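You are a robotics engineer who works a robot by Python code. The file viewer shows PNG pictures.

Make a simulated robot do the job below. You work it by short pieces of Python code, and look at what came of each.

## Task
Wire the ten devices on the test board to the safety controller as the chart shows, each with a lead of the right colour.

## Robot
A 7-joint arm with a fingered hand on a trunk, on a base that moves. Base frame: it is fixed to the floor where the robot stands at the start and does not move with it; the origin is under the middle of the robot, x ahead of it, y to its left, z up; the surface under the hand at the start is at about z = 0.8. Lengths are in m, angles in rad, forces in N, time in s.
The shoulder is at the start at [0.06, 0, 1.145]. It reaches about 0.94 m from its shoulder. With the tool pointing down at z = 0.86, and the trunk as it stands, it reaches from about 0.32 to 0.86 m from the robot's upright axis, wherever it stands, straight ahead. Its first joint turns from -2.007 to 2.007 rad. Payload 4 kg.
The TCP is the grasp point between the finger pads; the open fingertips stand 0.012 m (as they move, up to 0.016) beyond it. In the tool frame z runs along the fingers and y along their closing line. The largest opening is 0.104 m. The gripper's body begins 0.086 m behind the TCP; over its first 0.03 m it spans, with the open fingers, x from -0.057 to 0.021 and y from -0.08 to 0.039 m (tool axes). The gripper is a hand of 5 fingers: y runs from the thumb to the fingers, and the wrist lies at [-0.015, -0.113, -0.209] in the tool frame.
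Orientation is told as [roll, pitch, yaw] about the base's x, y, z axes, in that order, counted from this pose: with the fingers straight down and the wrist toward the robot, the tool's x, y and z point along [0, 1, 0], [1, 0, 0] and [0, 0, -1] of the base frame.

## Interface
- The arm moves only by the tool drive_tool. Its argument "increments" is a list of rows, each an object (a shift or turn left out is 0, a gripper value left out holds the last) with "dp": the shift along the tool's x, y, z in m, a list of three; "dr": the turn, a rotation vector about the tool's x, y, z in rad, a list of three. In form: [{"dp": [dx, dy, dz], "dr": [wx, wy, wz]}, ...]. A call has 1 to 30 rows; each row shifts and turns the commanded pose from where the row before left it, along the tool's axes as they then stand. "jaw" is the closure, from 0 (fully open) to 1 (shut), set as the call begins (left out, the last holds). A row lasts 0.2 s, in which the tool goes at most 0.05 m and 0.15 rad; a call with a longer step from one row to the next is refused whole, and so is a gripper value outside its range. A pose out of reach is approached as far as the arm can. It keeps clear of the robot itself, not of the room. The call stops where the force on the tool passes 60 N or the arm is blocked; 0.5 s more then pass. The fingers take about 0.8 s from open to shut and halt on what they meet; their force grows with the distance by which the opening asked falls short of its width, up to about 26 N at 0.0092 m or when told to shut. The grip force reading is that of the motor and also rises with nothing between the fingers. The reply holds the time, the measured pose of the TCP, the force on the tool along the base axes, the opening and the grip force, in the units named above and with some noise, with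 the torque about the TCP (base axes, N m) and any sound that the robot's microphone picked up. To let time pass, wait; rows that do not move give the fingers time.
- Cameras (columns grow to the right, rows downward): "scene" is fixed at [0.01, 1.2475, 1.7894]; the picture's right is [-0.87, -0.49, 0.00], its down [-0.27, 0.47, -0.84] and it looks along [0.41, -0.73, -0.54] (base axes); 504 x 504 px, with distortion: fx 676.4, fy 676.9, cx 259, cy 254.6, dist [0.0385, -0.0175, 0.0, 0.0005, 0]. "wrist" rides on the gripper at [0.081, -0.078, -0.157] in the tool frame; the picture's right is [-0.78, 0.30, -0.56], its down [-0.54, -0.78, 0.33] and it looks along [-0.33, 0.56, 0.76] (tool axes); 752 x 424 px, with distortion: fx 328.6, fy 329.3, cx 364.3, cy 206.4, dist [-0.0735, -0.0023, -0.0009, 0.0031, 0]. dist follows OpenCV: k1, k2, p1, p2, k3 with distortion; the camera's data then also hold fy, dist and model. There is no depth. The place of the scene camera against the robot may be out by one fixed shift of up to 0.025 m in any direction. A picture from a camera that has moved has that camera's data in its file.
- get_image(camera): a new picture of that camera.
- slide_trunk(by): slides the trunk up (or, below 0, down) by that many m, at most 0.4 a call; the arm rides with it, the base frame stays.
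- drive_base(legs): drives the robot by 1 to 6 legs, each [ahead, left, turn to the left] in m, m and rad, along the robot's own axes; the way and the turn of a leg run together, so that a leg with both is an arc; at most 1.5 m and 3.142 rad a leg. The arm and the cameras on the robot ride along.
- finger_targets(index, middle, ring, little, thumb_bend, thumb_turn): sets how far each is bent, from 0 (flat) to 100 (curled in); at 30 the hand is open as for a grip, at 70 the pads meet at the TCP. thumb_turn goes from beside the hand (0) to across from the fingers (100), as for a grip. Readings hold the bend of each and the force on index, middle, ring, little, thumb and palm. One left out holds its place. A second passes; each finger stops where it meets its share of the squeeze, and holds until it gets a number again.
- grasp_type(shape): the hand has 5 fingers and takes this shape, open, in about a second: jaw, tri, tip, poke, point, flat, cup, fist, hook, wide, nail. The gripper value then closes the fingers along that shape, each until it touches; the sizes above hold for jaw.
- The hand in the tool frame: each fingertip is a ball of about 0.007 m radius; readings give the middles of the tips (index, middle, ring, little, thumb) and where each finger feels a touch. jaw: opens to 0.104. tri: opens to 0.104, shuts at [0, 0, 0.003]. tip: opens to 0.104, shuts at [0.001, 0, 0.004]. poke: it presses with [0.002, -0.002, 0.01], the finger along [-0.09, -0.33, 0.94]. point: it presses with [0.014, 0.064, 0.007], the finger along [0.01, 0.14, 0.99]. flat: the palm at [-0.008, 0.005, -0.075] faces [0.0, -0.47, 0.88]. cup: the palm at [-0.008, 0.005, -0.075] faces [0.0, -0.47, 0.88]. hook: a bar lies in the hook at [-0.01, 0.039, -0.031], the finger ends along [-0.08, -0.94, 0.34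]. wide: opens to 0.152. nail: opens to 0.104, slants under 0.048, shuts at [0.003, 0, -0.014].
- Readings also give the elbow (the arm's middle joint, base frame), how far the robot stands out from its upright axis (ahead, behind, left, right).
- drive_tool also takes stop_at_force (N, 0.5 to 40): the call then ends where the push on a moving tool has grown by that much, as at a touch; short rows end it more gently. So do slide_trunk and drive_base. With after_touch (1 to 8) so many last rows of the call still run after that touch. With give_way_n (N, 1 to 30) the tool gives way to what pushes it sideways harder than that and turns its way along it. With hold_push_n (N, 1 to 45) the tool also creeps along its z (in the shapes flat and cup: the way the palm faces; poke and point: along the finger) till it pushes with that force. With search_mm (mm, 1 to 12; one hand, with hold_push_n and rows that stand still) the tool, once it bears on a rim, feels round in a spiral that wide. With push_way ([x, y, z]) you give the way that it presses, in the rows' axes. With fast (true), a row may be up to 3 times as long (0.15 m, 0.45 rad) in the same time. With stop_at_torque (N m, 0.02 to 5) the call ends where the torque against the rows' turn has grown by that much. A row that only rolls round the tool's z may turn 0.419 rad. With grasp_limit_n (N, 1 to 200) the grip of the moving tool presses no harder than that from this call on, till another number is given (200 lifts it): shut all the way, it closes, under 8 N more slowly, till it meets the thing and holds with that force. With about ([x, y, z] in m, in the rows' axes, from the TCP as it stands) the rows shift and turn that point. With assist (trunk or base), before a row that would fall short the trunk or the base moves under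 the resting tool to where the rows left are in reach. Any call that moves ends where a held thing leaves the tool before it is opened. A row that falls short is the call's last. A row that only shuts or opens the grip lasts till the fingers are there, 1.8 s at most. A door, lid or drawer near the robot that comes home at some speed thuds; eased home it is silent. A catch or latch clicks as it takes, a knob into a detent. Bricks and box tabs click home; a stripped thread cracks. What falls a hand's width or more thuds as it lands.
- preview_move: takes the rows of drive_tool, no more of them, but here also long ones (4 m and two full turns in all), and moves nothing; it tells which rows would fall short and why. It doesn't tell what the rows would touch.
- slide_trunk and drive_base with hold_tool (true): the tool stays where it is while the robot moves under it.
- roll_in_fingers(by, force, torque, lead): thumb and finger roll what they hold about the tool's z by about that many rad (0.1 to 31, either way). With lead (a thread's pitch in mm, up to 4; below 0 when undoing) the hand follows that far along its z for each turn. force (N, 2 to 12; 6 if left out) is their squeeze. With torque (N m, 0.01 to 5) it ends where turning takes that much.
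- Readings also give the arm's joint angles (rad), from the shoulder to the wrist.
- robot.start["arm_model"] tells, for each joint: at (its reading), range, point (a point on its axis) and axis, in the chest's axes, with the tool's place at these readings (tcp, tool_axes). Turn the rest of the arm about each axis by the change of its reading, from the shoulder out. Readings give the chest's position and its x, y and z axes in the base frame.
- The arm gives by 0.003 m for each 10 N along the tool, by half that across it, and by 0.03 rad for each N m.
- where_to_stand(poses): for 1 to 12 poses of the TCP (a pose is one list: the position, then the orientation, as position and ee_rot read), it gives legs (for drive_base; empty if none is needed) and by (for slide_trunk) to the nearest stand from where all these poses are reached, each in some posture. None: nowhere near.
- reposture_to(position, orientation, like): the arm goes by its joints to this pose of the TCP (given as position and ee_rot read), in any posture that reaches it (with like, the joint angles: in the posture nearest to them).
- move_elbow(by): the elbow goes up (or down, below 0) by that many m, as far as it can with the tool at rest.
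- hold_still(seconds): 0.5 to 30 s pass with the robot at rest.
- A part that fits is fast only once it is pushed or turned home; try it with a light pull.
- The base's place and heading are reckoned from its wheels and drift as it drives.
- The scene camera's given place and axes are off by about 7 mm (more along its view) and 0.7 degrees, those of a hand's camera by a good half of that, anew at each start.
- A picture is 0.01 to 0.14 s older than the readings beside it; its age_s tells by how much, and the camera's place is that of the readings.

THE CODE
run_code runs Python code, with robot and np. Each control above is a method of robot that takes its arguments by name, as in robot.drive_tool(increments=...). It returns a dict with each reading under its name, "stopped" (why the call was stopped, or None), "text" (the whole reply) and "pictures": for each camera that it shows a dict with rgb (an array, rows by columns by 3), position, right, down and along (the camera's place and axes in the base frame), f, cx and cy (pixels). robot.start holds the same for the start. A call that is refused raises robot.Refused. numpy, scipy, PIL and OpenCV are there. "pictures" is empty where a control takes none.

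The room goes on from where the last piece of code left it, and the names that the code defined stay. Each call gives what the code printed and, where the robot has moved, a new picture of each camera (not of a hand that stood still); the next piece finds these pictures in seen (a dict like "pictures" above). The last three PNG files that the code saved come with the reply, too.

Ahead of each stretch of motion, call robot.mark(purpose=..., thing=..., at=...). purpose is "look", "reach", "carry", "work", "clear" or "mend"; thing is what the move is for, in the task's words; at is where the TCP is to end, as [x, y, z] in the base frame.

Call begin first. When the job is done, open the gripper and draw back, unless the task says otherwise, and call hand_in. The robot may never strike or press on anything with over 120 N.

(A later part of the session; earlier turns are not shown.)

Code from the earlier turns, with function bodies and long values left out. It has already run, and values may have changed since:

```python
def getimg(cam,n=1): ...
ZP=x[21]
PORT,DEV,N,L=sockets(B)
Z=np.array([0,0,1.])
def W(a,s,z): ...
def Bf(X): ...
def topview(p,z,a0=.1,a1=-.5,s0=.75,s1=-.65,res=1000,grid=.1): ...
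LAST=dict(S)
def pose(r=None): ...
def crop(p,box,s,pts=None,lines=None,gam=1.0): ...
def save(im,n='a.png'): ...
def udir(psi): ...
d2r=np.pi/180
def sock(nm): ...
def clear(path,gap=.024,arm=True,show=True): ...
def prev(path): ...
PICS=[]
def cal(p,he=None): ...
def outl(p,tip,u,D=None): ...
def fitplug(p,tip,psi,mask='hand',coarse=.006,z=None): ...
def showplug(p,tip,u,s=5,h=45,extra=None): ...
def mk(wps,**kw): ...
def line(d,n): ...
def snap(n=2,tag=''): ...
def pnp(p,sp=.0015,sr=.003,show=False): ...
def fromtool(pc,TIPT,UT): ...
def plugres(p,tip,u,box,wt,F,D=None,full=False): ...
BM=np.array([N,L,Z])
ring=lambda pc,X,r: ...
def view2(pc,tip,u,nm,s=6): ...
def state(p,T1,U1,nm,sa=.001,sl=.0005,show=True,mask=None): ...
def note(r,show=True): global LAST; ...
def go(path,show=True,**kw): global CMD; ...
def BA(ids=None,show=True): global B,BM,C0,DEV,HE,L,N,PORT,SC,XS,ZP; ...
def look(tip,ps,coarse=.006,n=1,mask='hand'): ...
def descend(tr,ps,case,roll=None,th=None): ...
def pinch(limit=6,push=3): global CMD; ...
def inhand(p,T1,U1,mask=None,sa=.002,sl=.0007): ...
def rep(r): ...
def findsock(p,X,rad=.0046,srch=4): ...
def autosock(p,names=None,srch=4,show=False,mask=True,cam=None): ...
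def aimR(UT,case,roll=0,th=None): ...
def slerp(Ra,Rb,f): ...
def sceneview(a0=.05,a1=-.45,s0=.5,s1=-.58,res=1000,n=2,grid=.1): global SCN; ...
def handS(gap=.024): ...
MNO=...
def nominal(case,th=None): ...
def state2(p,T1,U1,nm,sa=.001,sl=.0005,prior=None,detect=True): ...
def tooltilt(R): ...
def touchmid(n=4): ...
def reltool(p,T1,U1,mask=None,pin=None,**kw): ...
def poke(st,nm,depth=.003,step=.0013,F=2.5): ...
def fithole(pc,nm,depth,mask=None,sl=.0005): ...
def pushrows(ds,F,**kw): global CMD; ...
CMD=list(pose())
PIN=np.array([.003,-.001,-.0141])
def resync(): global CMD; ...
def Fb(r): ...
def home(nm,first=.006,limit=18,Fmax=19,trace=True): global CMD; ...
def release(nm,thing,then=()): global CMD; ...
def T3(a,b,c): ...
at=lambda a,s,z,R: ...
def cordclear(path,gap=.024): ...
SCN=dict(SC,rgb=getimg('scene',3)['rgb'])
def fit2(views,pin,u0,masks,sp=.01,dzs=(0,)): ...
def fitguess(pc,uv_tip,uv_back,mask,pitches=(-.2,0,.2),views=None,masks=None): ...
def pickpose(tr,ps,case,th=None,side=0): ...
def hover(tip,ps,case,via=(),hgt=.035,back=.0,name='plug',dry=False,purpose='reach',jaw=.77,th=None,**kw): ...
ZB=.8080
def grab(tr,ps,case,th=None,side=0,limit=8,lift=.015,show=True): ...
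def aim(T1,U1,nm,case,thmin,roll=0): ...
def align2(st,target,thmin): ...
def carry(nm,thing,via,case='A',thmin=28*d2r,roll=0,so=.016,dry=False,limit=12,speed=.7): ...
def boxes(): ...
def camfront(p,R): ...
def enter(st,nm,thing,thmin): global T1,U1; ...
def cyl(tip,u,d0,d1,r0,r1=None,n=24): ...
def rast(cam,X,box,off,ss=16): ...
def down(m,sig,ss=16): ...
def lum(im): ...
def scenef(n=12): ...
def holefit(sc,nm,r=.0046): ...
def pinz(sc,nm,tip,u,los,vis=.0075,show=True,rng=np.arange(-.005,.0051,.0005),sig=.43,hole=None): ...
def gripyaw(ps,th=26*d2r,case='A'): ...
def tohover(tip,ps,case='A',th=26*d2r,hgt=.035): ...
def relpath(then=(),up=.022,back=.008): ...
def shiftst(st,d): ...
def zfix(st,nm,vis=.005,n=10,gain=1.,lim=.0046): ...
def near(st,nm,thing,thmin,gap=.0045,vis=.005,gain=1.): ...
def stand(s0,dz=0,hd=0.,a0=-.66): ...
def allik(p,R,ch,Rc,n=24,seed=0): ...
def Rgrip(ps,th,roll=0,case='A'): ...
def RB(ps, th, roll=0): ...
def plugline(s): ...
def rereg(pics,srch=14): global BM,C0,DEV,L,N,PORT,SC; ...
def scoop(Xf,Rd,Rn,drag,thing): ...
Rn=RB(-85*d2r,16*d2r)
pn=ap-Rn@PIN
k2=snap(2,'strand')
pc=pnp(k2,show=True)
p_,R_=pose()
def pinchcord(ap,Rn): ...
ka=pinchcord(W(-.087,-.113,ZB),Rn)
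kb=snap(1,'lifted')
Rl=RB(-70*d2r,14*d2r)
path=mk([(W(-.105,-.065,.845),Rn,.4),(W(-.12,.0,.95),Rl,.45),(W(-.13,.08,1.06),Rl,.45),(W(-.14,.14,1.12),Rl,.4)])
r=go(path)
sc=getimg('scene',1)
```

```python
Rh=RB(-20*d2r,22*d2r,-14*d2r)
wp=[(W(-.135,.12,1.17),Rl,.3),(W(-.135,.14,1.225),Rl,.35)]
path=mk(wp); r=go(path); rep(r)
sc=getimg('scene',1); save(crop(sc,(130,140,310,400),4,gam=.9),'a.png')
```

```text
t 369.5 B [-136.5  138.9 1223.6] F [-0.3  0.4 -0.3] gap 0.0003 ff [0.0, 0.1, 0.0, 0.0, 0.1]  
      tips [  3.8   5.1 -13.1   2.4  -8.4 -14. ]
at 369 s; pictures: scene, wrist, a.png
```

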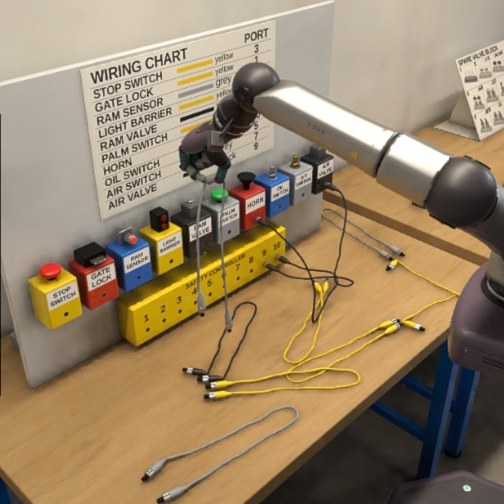

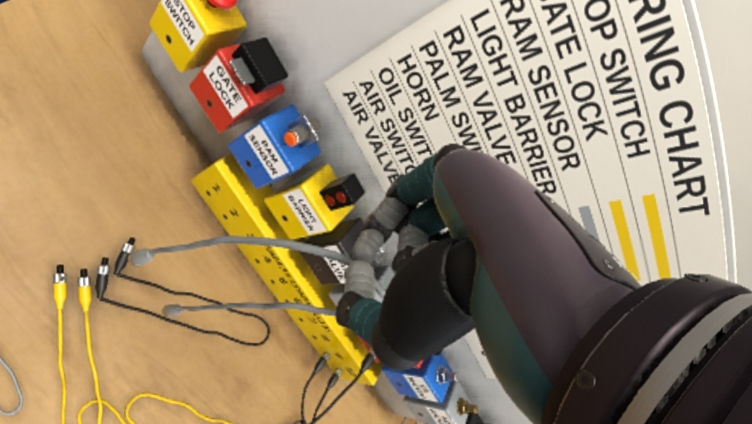

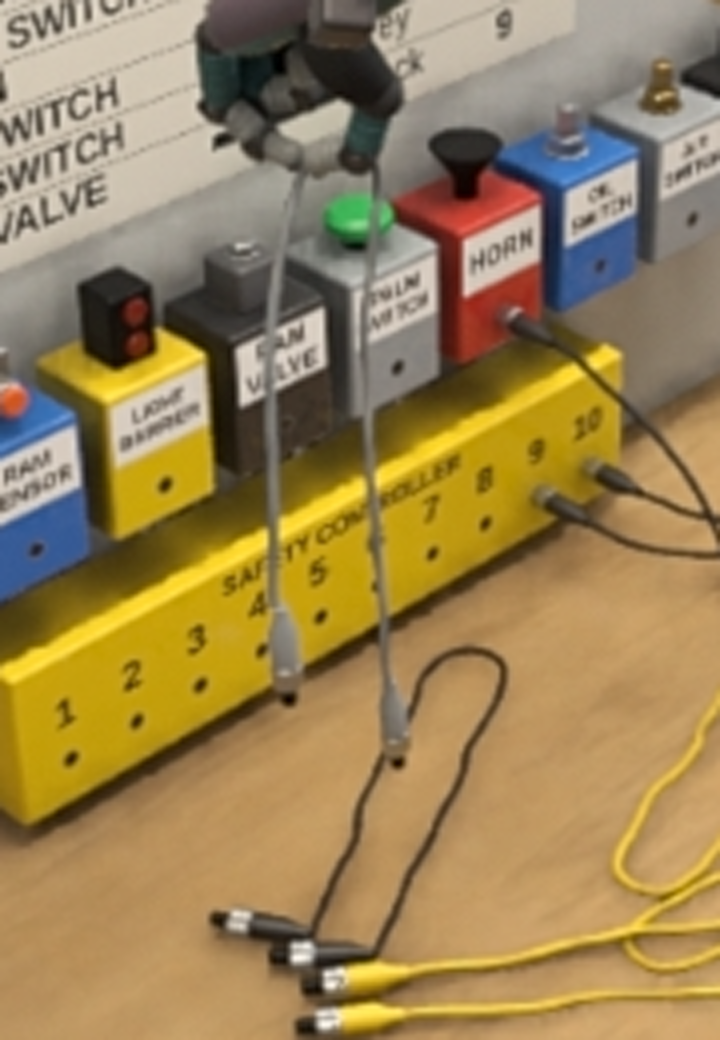

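```python
Rh=RB(0,20*d2r,-15*d2r); Re=RB(15*d2r,22*d2r,0); hp=np.array([-.215,.485]); dd=np.array([.37,-.93])
def lw(dist,z,R,sp): return (W(*(hp+dd*dist),z),R,sp)
wp=[(W(-.18,.33,1.22),RB(-30*d2r,18*d2r,-8*d2r),.55),lw(.0,1.195,Rh,.4),lw(.0,1.168,Rh,.2),lw(.035,1.125,Rh,.3),lw(.08,1.088,Rh,.35),lw(.173,1.068,Rh,.5),lw(.27,1.025,slerp(Rh,Re,.4),.6),lw(.351,.95,Re,.6),lw(.403,.858,Re,.6),lw(.414,.822,Re,.5)]
path=mk(wp); clear(path,0); prev(path[:1]+path[2::2][:30])
robot.mark(purpose='carry',thing='second grey lead to a clear spot on the table',at=[float(v) for v in wp[-1][0]])
r=go(path); rep(r)
save(sceneview(a0=.03,a1=-.45,s0=.6,s1=-.15,res=1500,n=2,grid=.05),'a.png')
```

```text
rows 56 near(d,row,sphere/52): {'table': (0.026, 56, 0)} ik 0.0 q [-0.23  1.15 -0.2   1.29 -1.74 -0.76  0.51]
preview: every row is in reach
fingertips at the last pose, as now bent (base frame): [[0.686, 0.283, 0.831], [0.681, 0.276, 0.878], [0.694, 0.274, 0.89], [0.703, 0.272, 0.899], [0.687, 0.269, 0.832]]
t 385.3 B [-62.3  98.1 821.1] F [ 0.2 -0.   0.8] gap 0.0003 ff [0.1, 0.1, 0.0, 0.0, 0.0]  
      tips [  3.8   5.1 -13.1   2.4  -8.4 -14. ]
at 385 s; pictures: scene, wrist, a.png
```

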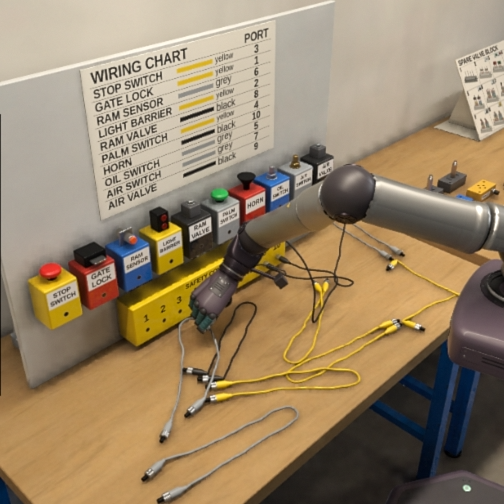

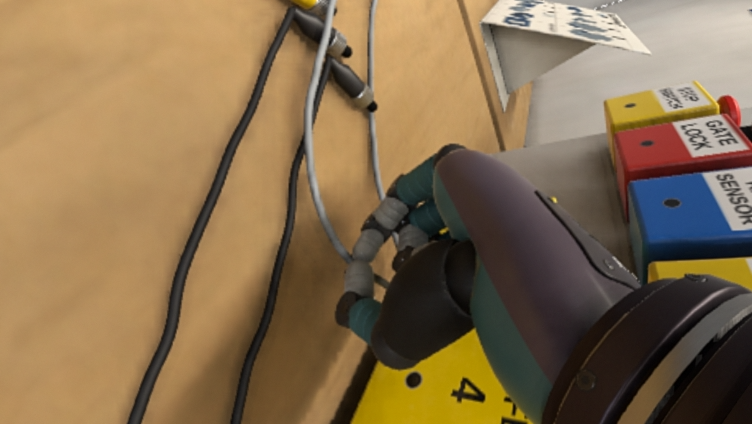

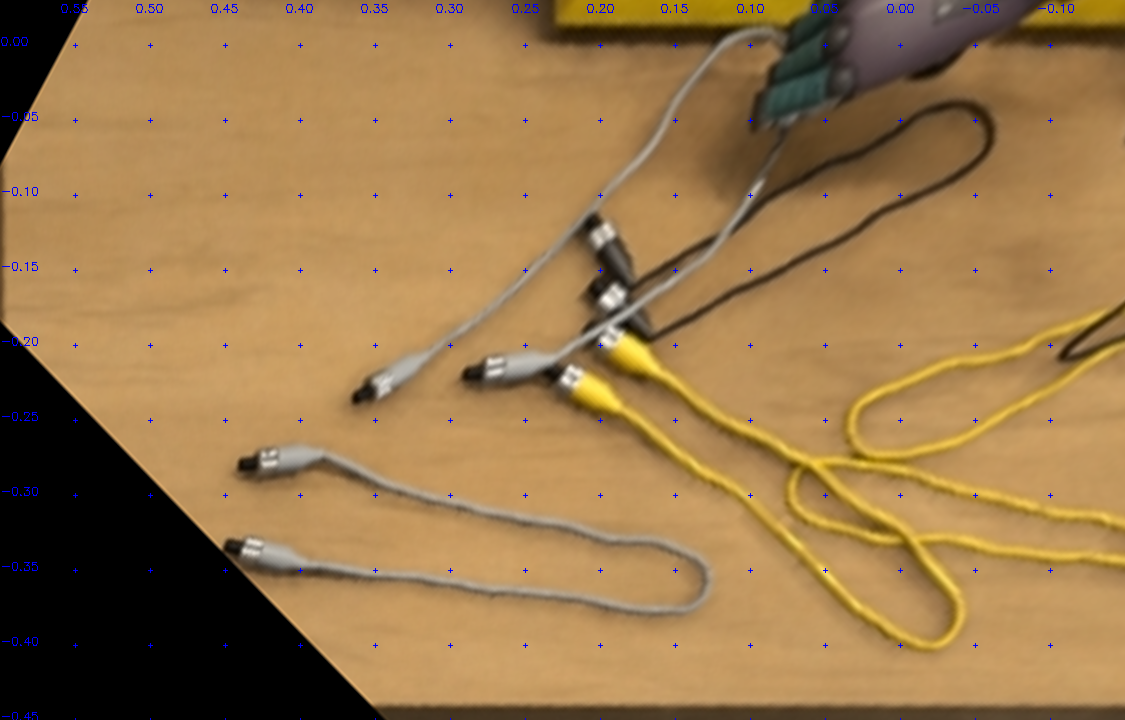

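```python
Rh=RB(0,26*d2r,-25*d2r); Re=RB(0,24*d2r,0); hp=np.array([-.085,.47]); dd=np.array([.07,-.9975])
wp=[(W(-.085,.15,.93),Re,.7),(W(-.15,.25,1.07),RB(0,20*d2r,-8*d2r),.7),(W(-.19,.31,1.17),RB(0,20*d2r,-12*d2r),.5),(W(-.15,.39,1.195),RB(0,23*d2r,-20*d2r),.3),lw(.0,1.19,Rh,.25)]
path=mk(wp); clear(path,0); prev(path[:1]+path[2::2][:30])
robot.mark(purpose='mend',thing='second grey lead off the other plugs',at=[float(v) for v in lw(.35,.822,Re,1)[0]])
r=go(path); rep(r)
for i in range(3):
    sc=getimg('scene',1)
save(crop(sc,(10,150,230,460),3,gam=.9),'a.png')
```

```text
rows 38 near(d,row,sphere/52): {'table': (0.026, 0, 0)} ik 0.0 q [-0.67  1.19 -0.54  0.27 -2.03 -0.67  2.04]
preview: every row is in reach
fingertips at the last pose, as now bent (base frame): [[0.758, 0.644, 1.2], [0.744, 0.621, 1.239], [0.753, 0.611, 1.25], [0.76, 0.603, 1.258], [0.756, 0.631, 1.195]]
t 394.9 B [ -83.7  469.1 1187.3] F [ 0.1 -0.9 -0.5] gap 0.0003 ff [0.1, 0.0, 0.0, 0.0, 0.0]  
   off by [ 1.3 -0.9 -2.7] mm 0.005 rad q [-0.73, 1.204, -0.918, 0.339, -1.625, -0.712, 1.967]
      tips [  3.8   5.1 -13.1   2.4  -8.4 -14. ]
at 395 s; pictures: scene, wrist, a.png
```

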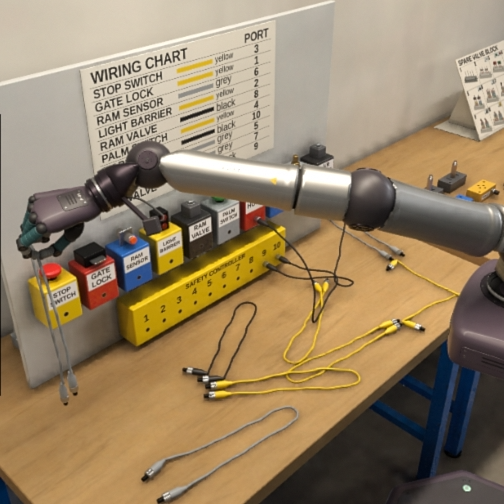

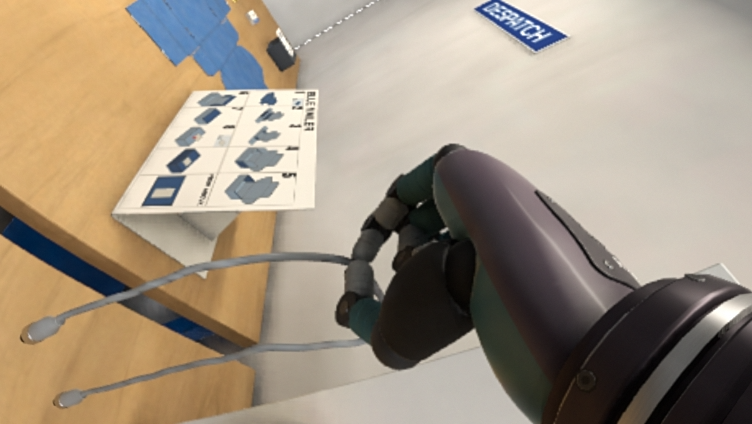

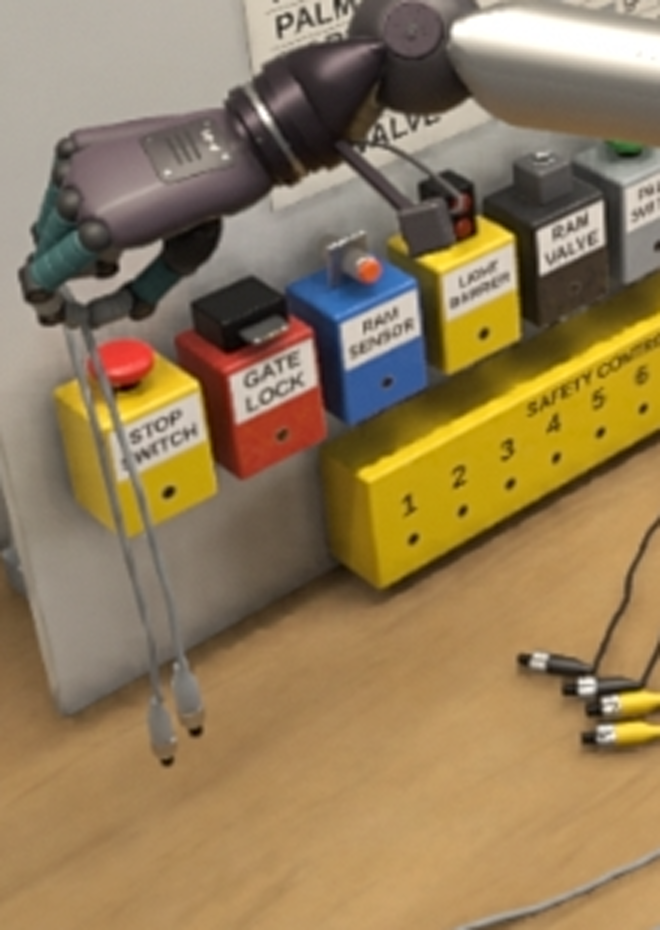

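```python
dd=np.array([.095,-.9955])
wp=[lw(.0,1.165,Rh,.2),lw(.035,1.122,Rh,.3),lw(.08,1.088,Rh,.35),lw(.165,1.06,slerp(Rh,Re,.3),.5),lw(.25,1.005,slerp(Rh,Re,.6),.6),lw(.315,.93,Re,.6),lw(.35,.855,Re,.6),lw(.355,.818,Re,.5)]
path=mk(wp); clear(path,0)
r=go(path); rep(r)
save(sceneview(a0=.05,a1=-.4,s0=.6,s1=-.15,res=1500,n=2,grid=.05),'a.png')
```

```text
rows 32 near(d,row,sphere/52): {'ctrl': (0.023, 32, 26), 'dev': (0.025, 27, 26), 'table': (0.022, 32, 0)} ik 0.0 q [-0.26  1.13 -0.14  1.36 -1.51 -0.51  0.47]
t 406.0 B [-52.1 114.2 817.3] F [ 1.1  0.2 -0.6] gap 0.0003 ff [0.1, 0.0, 0.1, 0.1, 0.1]  
      tips [  3.8   5.1 -13.1   2.4  -8.4 -14. ]
at 406 s; pictures: scene, wrist, a.png
```

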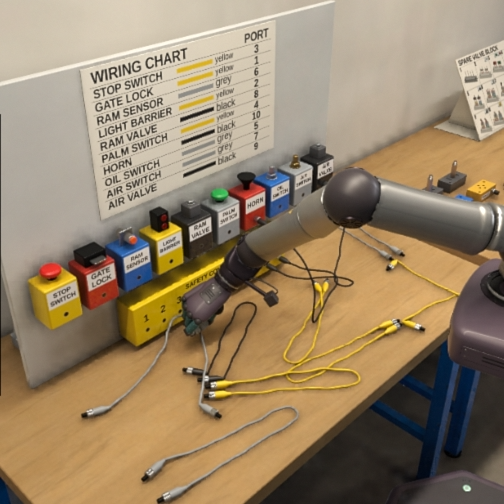

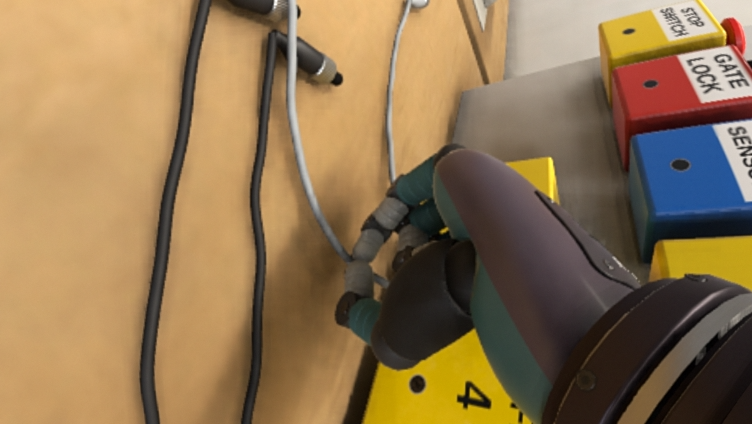

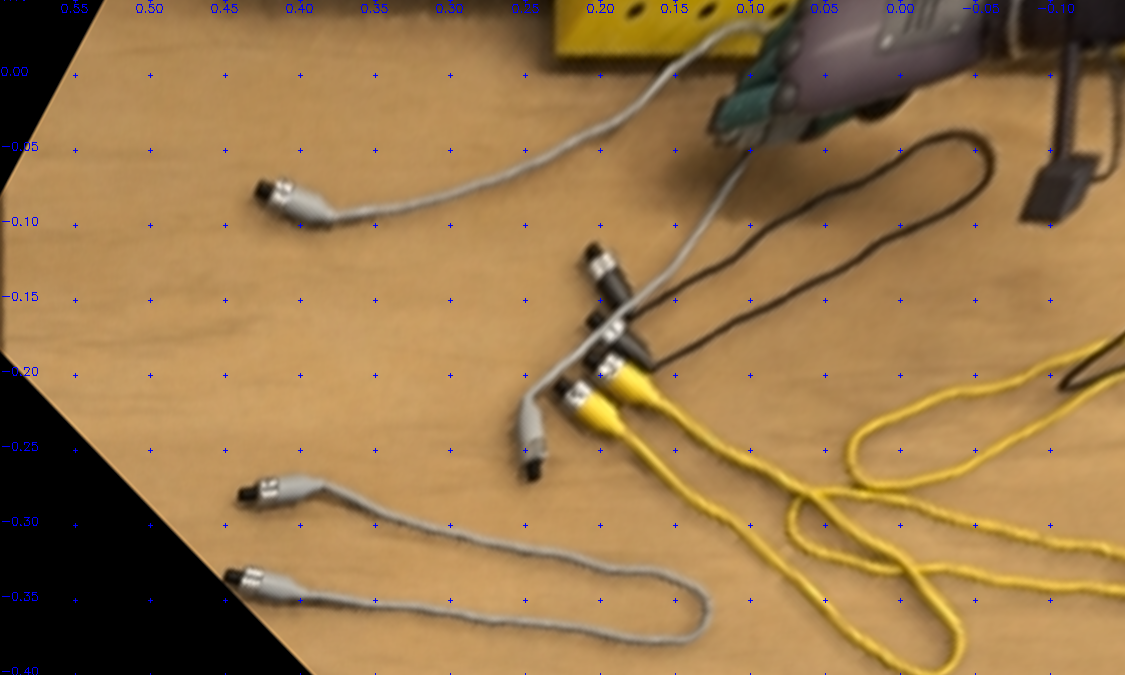

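```python
Rs=RB(-85*d2r,0*d2r,-20*d2r)
wp=[(W(-.075,.17,.93),RB(-30*d2r,18*d2r,-5*d2r),.8),(W(-.12,.27,1.06),RB(-70*d2r,5*d2r,-15*d2r),.8),(W(-.135,.33,1.115),Rs,.5),(W(-.135,.385,1.112),Rs,.3),(W(-.132,.385,1.09),Rs,.25),
    (W(-.115,.32,1.065),Rs,.4),(W(-.09,.235,1.0),Rs,.55),(W(-.068,.165,.92),Rs,.55),(W(-.058,.135,.85),Rs,.55),(W(-.056,.13,.818),Rs,.5)]
path=mk(wp); clear(path,0); prev(path[:1]+path[2::2][:30])
r=go(path); rep(r)
save(sceneview(a0=.05,a1=-.4,s0=.6,s1=-.15,res=1500,n=2,grid=.05),'a.png')
```

```text
rows 46 near(d,row,sphere/52): {'ctrl': (0.023, 0, 26), 'dev': (0.029, 5, 28), 'table': (0.021, 46, 0)} ik 0.3044 q [-1.13  1.57 -1.08  1.48 -0.64 -0.17  2.08]
preview: every row is in reach
fingertips at the last pose, as now bent (base frame): [[0.708, 0.309, 0.83], [0.685, 0.3, 0.87], [0.678, 0.285, 0.876], [0.672, 0.273, 0.88], [0.695, 0.31, 0.826]]
t 417.9 B [-57.  129.7 817.4] F [ 0.4  0.4 -0.3] gap 0.0003 ff [0.0, 0.0, 0.0, 0.0, 0.0]  
      tips [  3.8   5.1 -13.1   2.4  -8.4 -14. ]
at 418 s; pictures: scene, wrist, a.png
```

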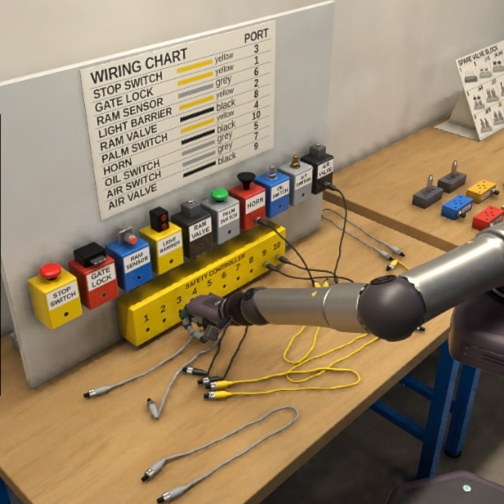

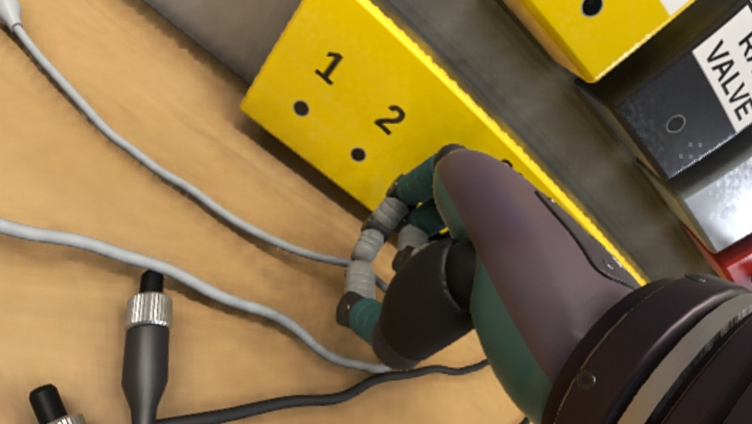

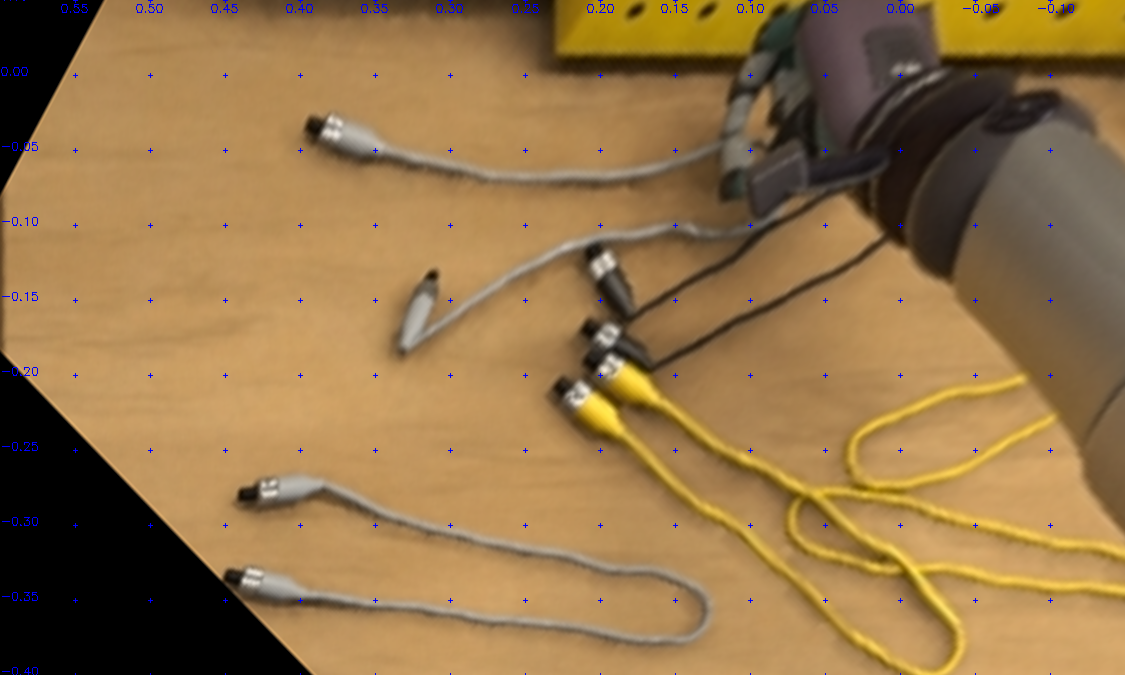

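```python
robot.mark(purpose='clear',thing='second grey lead laid on the table',at=[float(v) for v in CMD[0]+Z*.04])
path=[tuple(CMD)]*3+mk([(CMD[0]+Z*.035-N*.01,CMD[1],.6)])[1:]
r=go(path,jaw=.72)
sceneview(n=4)
res={}
for nm,(a_,s_,psd) in dict(By=(-.113,.207,33),Bx=(-.163,.21,48),Y1a=(-.186,.21,56),Y1b=(-.205,.232,56)).items():
    t_,ps_,rms=fitplug(SCN,W(a_,s_,ZP),psd*d2r,mask=None,coarse=.003); res[nm]=(t_,ps_); print(nm,Bf(t_),round(ps_/d2r,1),round(rms,1))
p=snap(2,'released'); autosock(p); pc=pnp(p,show=True); save(topview(pc,ZP,a0=-.02,a1=-.26,s0=.34,s1=.02,res=3000,grid=.02),'a.png')
save(topview(SCN,ZP-.004,a0=.03,a1=-.3,s0=.45,s1=-.15,res=1600,grid=.05),'b.png')
```

```text
t 420.4 B [-67.7 128.9 850.9] F [-0.1 -0.   0. ] gap 0.0291 ff [0.0, 0.1, 0.0, 0.0, 0.0]  
By [-0.1173  0.2084  0.8076] 27.0 7.1
Bx [-0.1839  0.2093  0.8076] 65.0 12.0
Y1a [-0.1909  0.2117  0.8076] 59.1 8.6
Y1b [-0.2076  0.2313  0.8076] 52.7 7.3
pnp 5 shift [-0.25 -2.21 -0.08] turn [-2.  -0.  -1.5] rms px 0.06
at 420 s; pictures: scene, wrist, a.png, b.png
```

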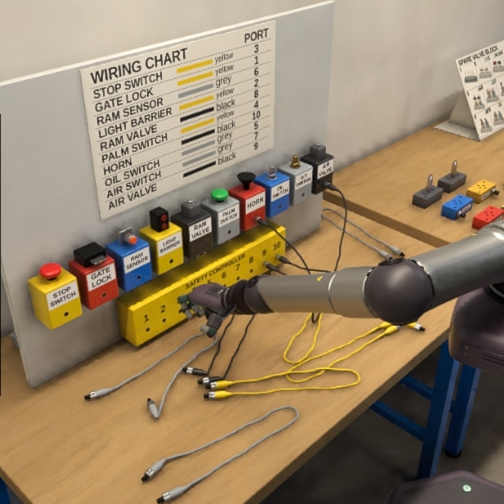

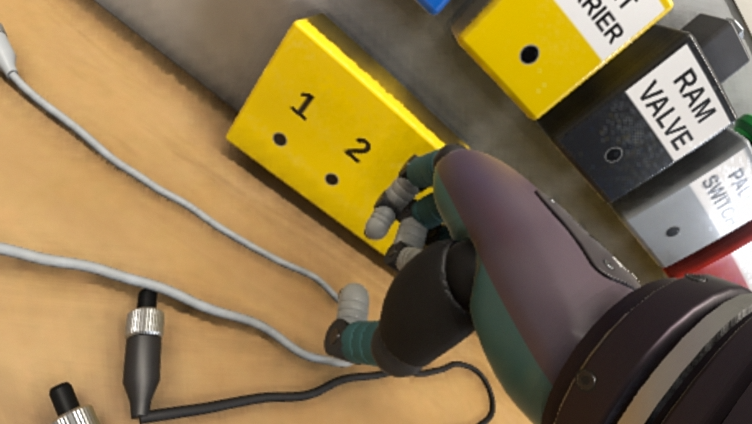

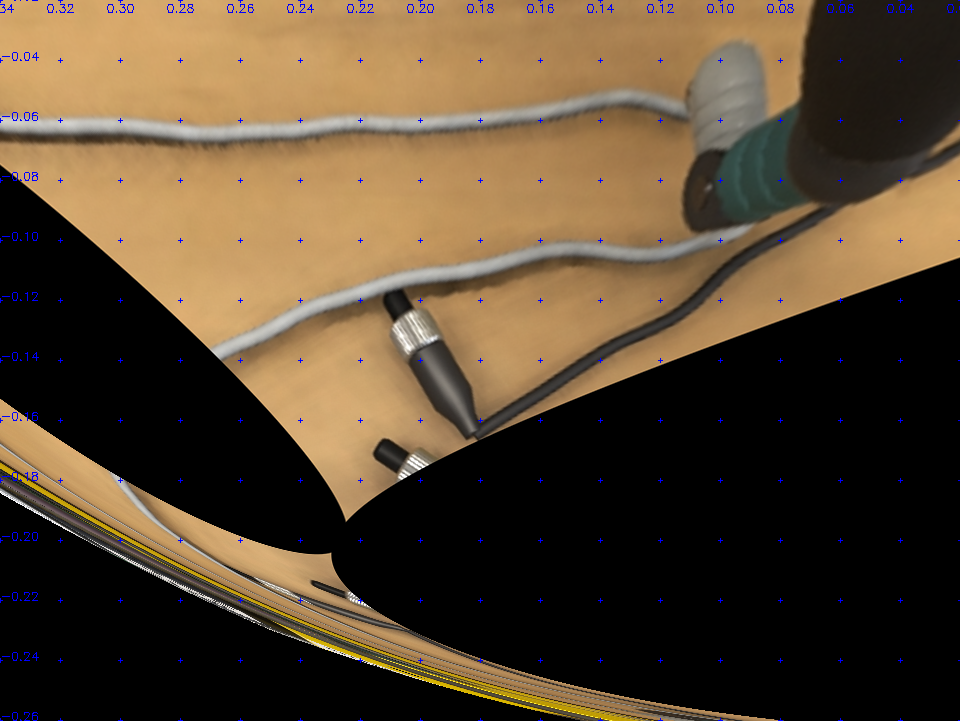

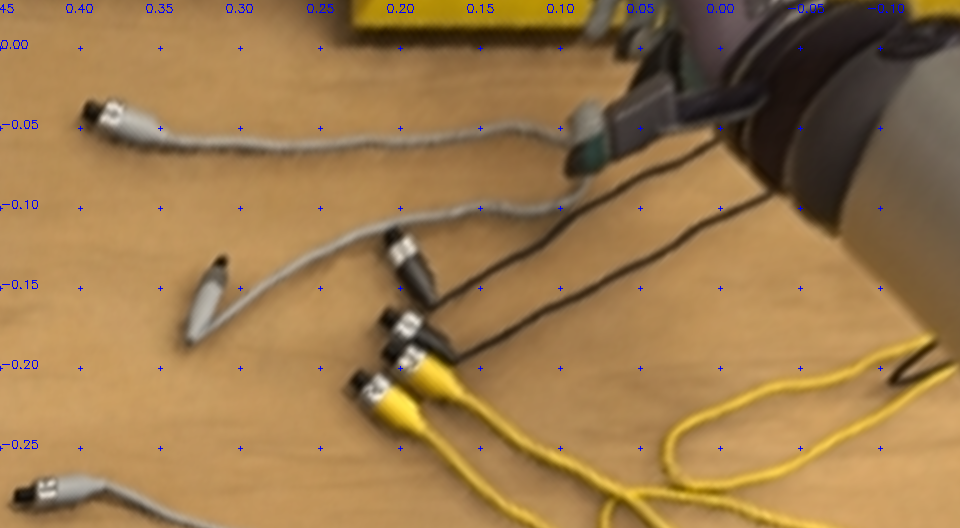

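```python
def grab(tr,ps,case,th=None,side=0,limit=8,lift=.015,show=True,fwd=0,liftback=0):
    pg,Rg=pickpose(tr,ps,case,th,side); pg=pg+Z*(ZB-ZP); f=udir(ps)*fwd
    path=mk([(pg+Z*.016+f,Rg,.4),(pg+Z*.004+f,Rg,.3)] if not fwd else [(pg+Z*.016+f,Rg,.4),(pg+Z*.0035+f,Rg,.25),(pg+Z*.003,Rg,.1)]); clear(path,show=False); go(path,show=False)
    e=pg-pose()[0]; d=e-Z*.0005; n=max(2,int(np.ceil(abs(d[2])/.0015)))
    r=go(line(d,n),stop_at_force=2.5); p_,R_=pose(); print('   ball heights',((np.array(r['fingertips'])@R_.T+p_)[[0,4],2]*1000).round(1),'err',(BM@(p_-pg)*1000).round(1))
    if r['stopped']: resync()
    pa=snap(1,'touch')
    r=go(line(np.zeros(3),1),jaw=1,grasp_limit_n=limit); rep(r)
    r=go(mk([(CMD[0]+Z*lift-udir(ps)*liftback,CMD[1],.4)]),grasp_limit_n=10); rep(r)
    p=snap(1,'lift'); T1,U1=inhand(p,*nominal(case,th),sa=.003); pc=cal(p)
    if show: save(np.concatenate([crop(pa,(295,200,415,320),4,gam=.7),crop(pc,(295,200,415,320),4,None,outl(pc,*fromtool(pc,T1,U1)),.7)],1),'g.png')
    return T1,U1
tipg=W(-.1165,.2085,ZP); psg=28*d2r
hover(tipg,psg,'A',name='plug of the last black lead',th=27*d2r,jaw=.79)
p,pc,tip,ps,tr=look(tipg,psg,coarse=.003,mask=MNO)
save(showplug(pc,tip,udir(ps),6,60),'a.png'); print(LAST['joint angles'])
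```

```text
rows 15 near(d,row,sphere/52): {'ctrl': (0.028, 0, 10)} ik 0.0 q [-1.11  1.34 -0.7   1.22 -0.14  0.75  2.49]
   cords {}
t 424.0 B [-143.   191.7  826.2] F [0.5 0.4 0.1] gap 0.0215 ff [0.0, 0.0, 0.0, 0.0, 0.0]  
pnp 6 shift [-0.37 -1.1   0.52] turn [ 0.4 -0.3 -1.3] rms px 0.03
plug [-0.1185  0.2098  0.8076] 30.9 8.6
[-1.134, 1.374, -0.754, 1.22, -0.054, 0.749, 2.45]
at 424 s; pictures: scene, wrist, a.png
```

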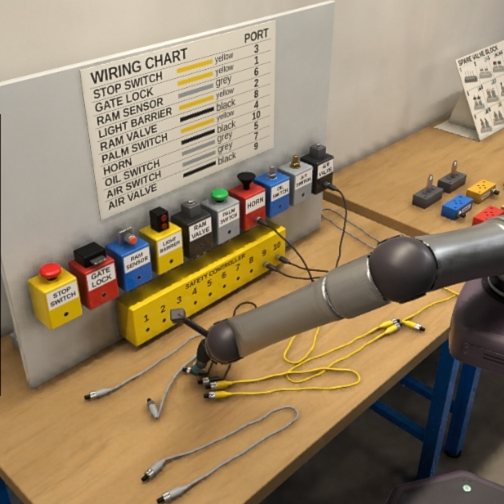

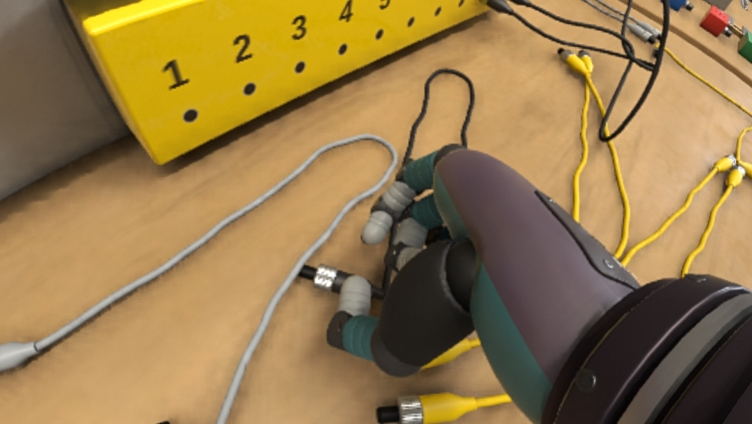

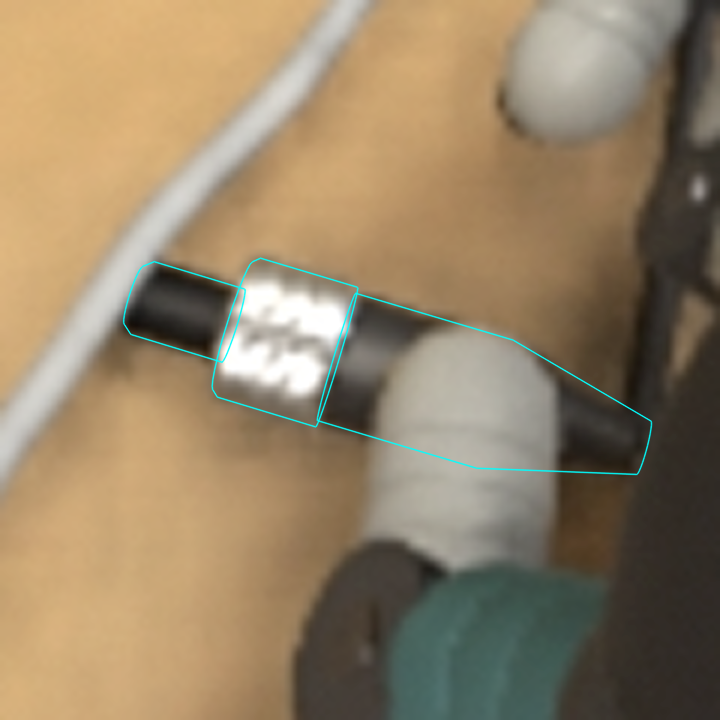

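```python
pr=[p_ for p_ in PICS if p_['tag']=='released'][-1]; pcr=pnp(pr); t0_,ps0,rms=fitplug(pcr,tip,ps,mask=MNO,coarse=0); print(Bf(t0_),ps0/d2r,rms)
ps2=(ps+2*ps0)/3; mid=((tip-udir(ps)*.02)+(t0_-udir(ps0)*.02))/2; tr2=tr+(mid+udir(ps2)*.02-tip)
T1,U1=grab(tr2,ps2,'A',th=27*d2r,fwd=.006,liftback=.004)
```

```text
[-0.118   0.2098  0.8076] 30.724859310065455 6.969652129140274
t 426.4 B [-145.1  194.2  794.3] F [ 0.1 -0.3  0.1] gap 0.0215 ff [0.0, 0.1, 0.0, 0.1, 0.0]  
   ball heights [808.7 808.8] err [-0.9  0.2  0.7]
t 427.9 B [-146.2  195.2  794.1] F [-0.1 -0.1  0.7] gap 0.0099 ff [4.1, 0.1, 0.1, 0.0, 4.6]  touch [(0, [2.8, 7.2, -13.2]), (4, [1.8, -8.6, -15.3])] 
      tips [  3.5  11.8 -12.9   2.9 -14.5 -15. ]
t 429.0 B [-148.   192.1  808.7] F [ 0.1 -0.5 -0.2] gap 0.0098 ff [4.3, 0.0, 0.0, 0.0, 4.3]  touch [(0, [4.1, 7.7, -12.9]), (4, [2.3, -8.0, -14.7])] 
      tips [  3.5  11.8 -12.9   2.9 -14.5 -15. ]
in hand: pin [  1.3  -1.1 -14.4] yaw 4.5 tilt 38.5 rms 7.3
at 429 s; pictures: scene, wrist, g.png
```

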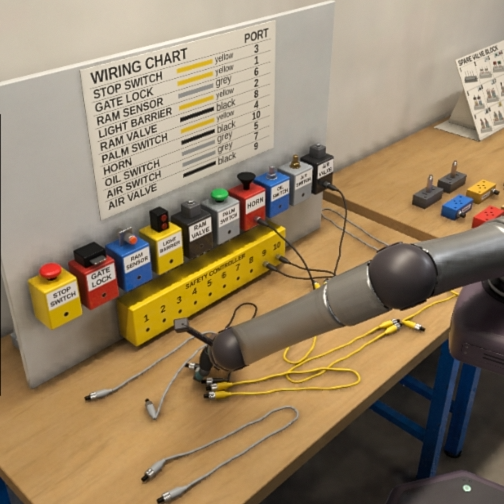

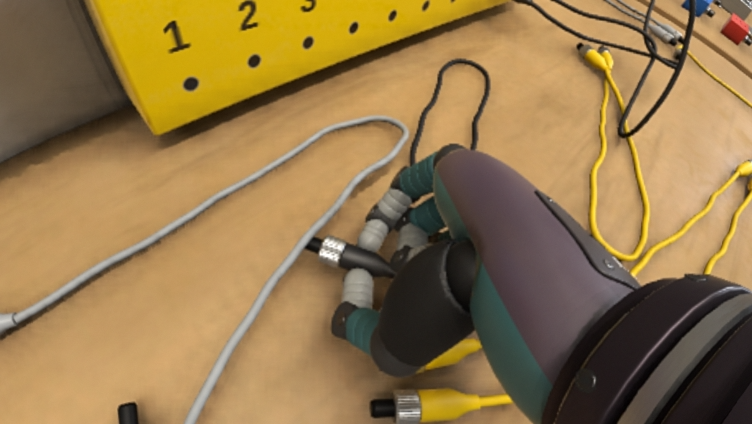

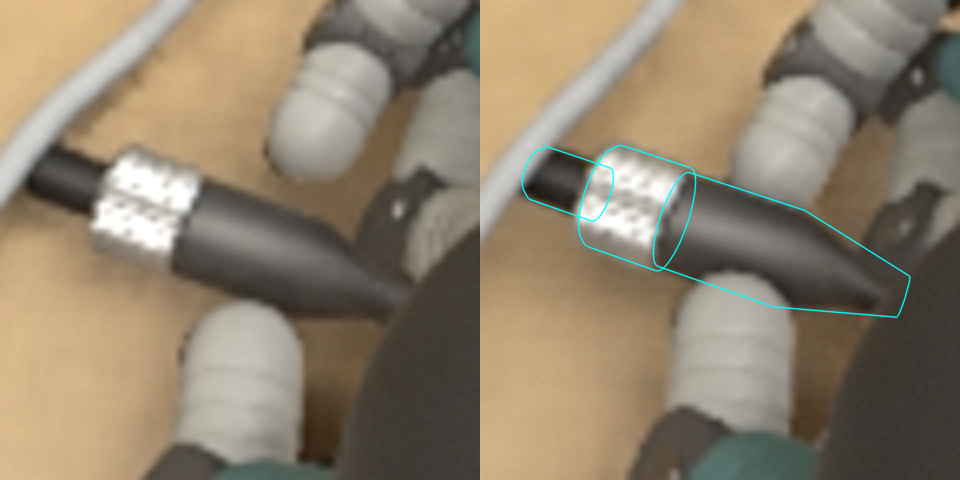

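```python
T1,U1=nominal('A',31*d2r); T1=T1-U1*.002
via=[(-.165,.182,.815,0),(-.25,.14,.88,0),(-.36,.09,.92,.3),(-.28,.02,1.0,.7),(-.15,-.04,.975,1),(-.085,-.055,.875,1)]
path=carry('p8','',via,thmin=30*d2r,dry=True)
r=carry('p8','black lead plug to port 8',via,thmin=30*d2r)
st=state2(snap(2,'pre'),T1,U1,'p8'); s1=zfix(st,'p8'); save(np.concatenate([view2(st['pc'],st['tip'],st['u'],'p8',5),zfix.im],0),'a.png')
```

```text
rows 32 near(d,row,sphere/52): {'ctrl': (0.016, 32, 0), 'dev': (0.01, 32, 50), 'table': (0.015, 0, 7), 'p9': (0.001, 32, 16)} ik 0.0004 q [-0.48  1.22 -0.46  1.4  -0.67  0.65  2.89]
   cords {'d6': (-0.02, 30, 43), 'p9': (0.007, 32, 16)}
preview: every row is in reach
fingertips at the last pose, as now bent (base frame): [[0.646, 0.055, 0.844], [0.62, 0.078, 0.875], [0.603, 0.085, 0.872], [0.591, 0.088, 0.871], [0.652, 0.081, 0.845]]
rows 32 near(d,row,sphere/52): {'ctrl': (0.016, 32, 0), 'dev': (0.01, 32, 50), 'table': (0.015, 0, 7), 'p9': (0.001, 32, 16)} ik 0.0004 q [-0.48  1.22 -0.46  1.4  -0.67  0.65  2.89]
   cords {'d6': (-0.02, 30, 43), 'p9': (0.007, 32, 16)}
t 436.2 B [ -43.7 -118.   830.7] F [-0.5  0.8 -0.6] gap 0.0093 ff [6.0, 0.0, 0.0, 0.0, 6.1]  touch [(0, [4.6, 6.2, -14.3]), (4, [2.2, -7.9, -15.6])] 
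   off by [ 0.6 -2.6 -0.7] mm 0.004 rad q [-0.763, 1.349, -0.845, 1.51, 0.021, 0.52, 2.463]
      tips [  2.8  10.9 -13.9   2.9 -14.5 -15. ]
in hand: pin [  2.2  -1.5 -14.5] yaw 0.8 tilt 27.4 rms 6.0 | tip-socket [-15.3  -2.7   1.9] dir [ 0.998 -0.017  0.061] ['p7', 'p8'] cam off [ 0.2 -0.1  1.4]
scene: shift -2.0 tip-socket [-14.8  -3.6  -0.2] rms [16.8 16.7 16.7 16.7 16.8]
at 436 s; pictures: scene, wrist, a.png
```

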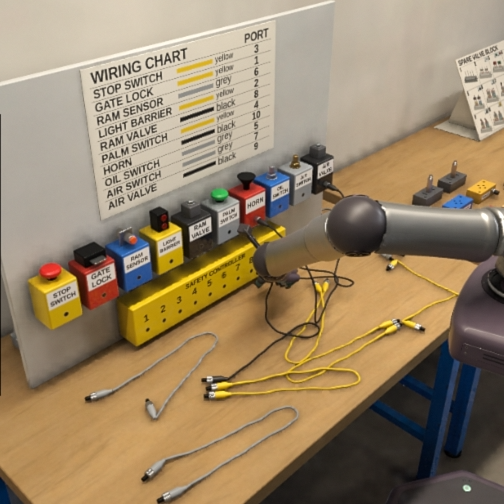

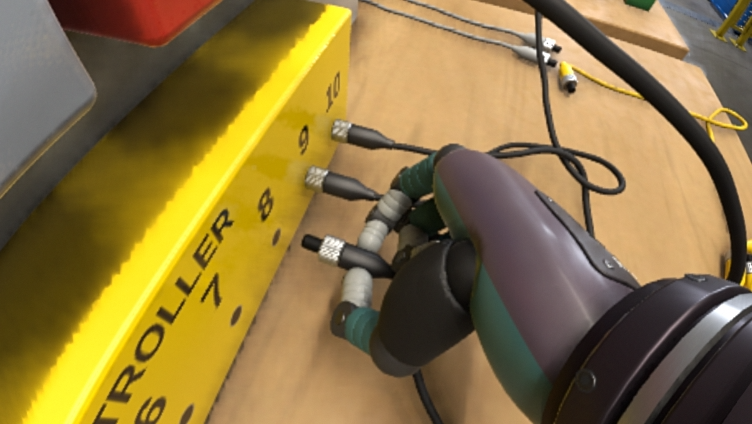

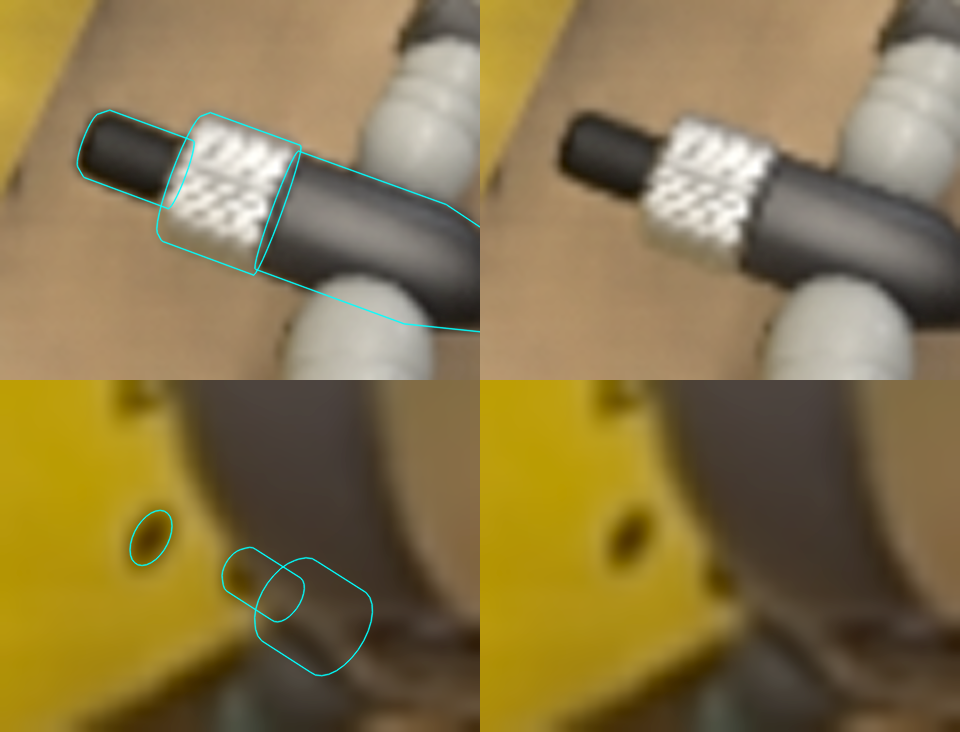

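```python
def losshift(st,dz):
    los=st['pc']['position']-st['tip']; return shiftst(st,los/los[2]*dz)
def near(st,nm,thing,thmin,gap=.0045,bias=-.0013,scene=True,vis=.004):
    p_,R_,u_=align2(st,sock(nm)-N*gap,thmin)
    if nm[0]=='p': print('camfront at home',round(camfront(p_+N*(gap+.0108),R_)*1000,1),'lean',round(tooltilt(R_)/d2r,1))
    robot.mark(purpose='work',thing=thing,at=[float(v) for v in p_+N*(gap+.0108)])
    r=go(mk([(p_,R_,.25)]),show=False)
    k2=snap(2,'near'); s2=state2(k2,st['T'],st['U'],nm,prior=st['off']); s3=losshift(s2,bias)
    print('biased',((Bf(s3['tip'])-Bf(sock(nm)))*1000).round(1),(BM@s3['u']).round(3))
    zfix(s3,nm,vis=vis)
    save(np.concatenate([view2(s2['pc'],s2['tip'],s2['u'],nm,5),zfix.im],0),'a.png'); return s2,s3
s2,s3=near(losshift(st,-.0013),'p8','black lead plug into port 8',30*d2r)
```

```text
camfront at home -14.1 lean 30.0
in hand: pin [  2.1  -1.6 -14.8] yaw 1.7 tilt 30.0 rms 6.6 | tip-socket [-5.9  0.4  0.1] dir [1.    0.002 0.003] ['p7', 'p8'] cam off [-0.1 -0.2  0.2]
biased [-5.6 -0.2 -1.2] [ 0.999 -0.015 -0.034]
scene: shift 0.1 tip-socket [-5.6 -0.1 -1.1] rms [12.1 11.4 11.2 11.3 11.9]
at 437 s; pictures: scene, wrist, a.png
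```

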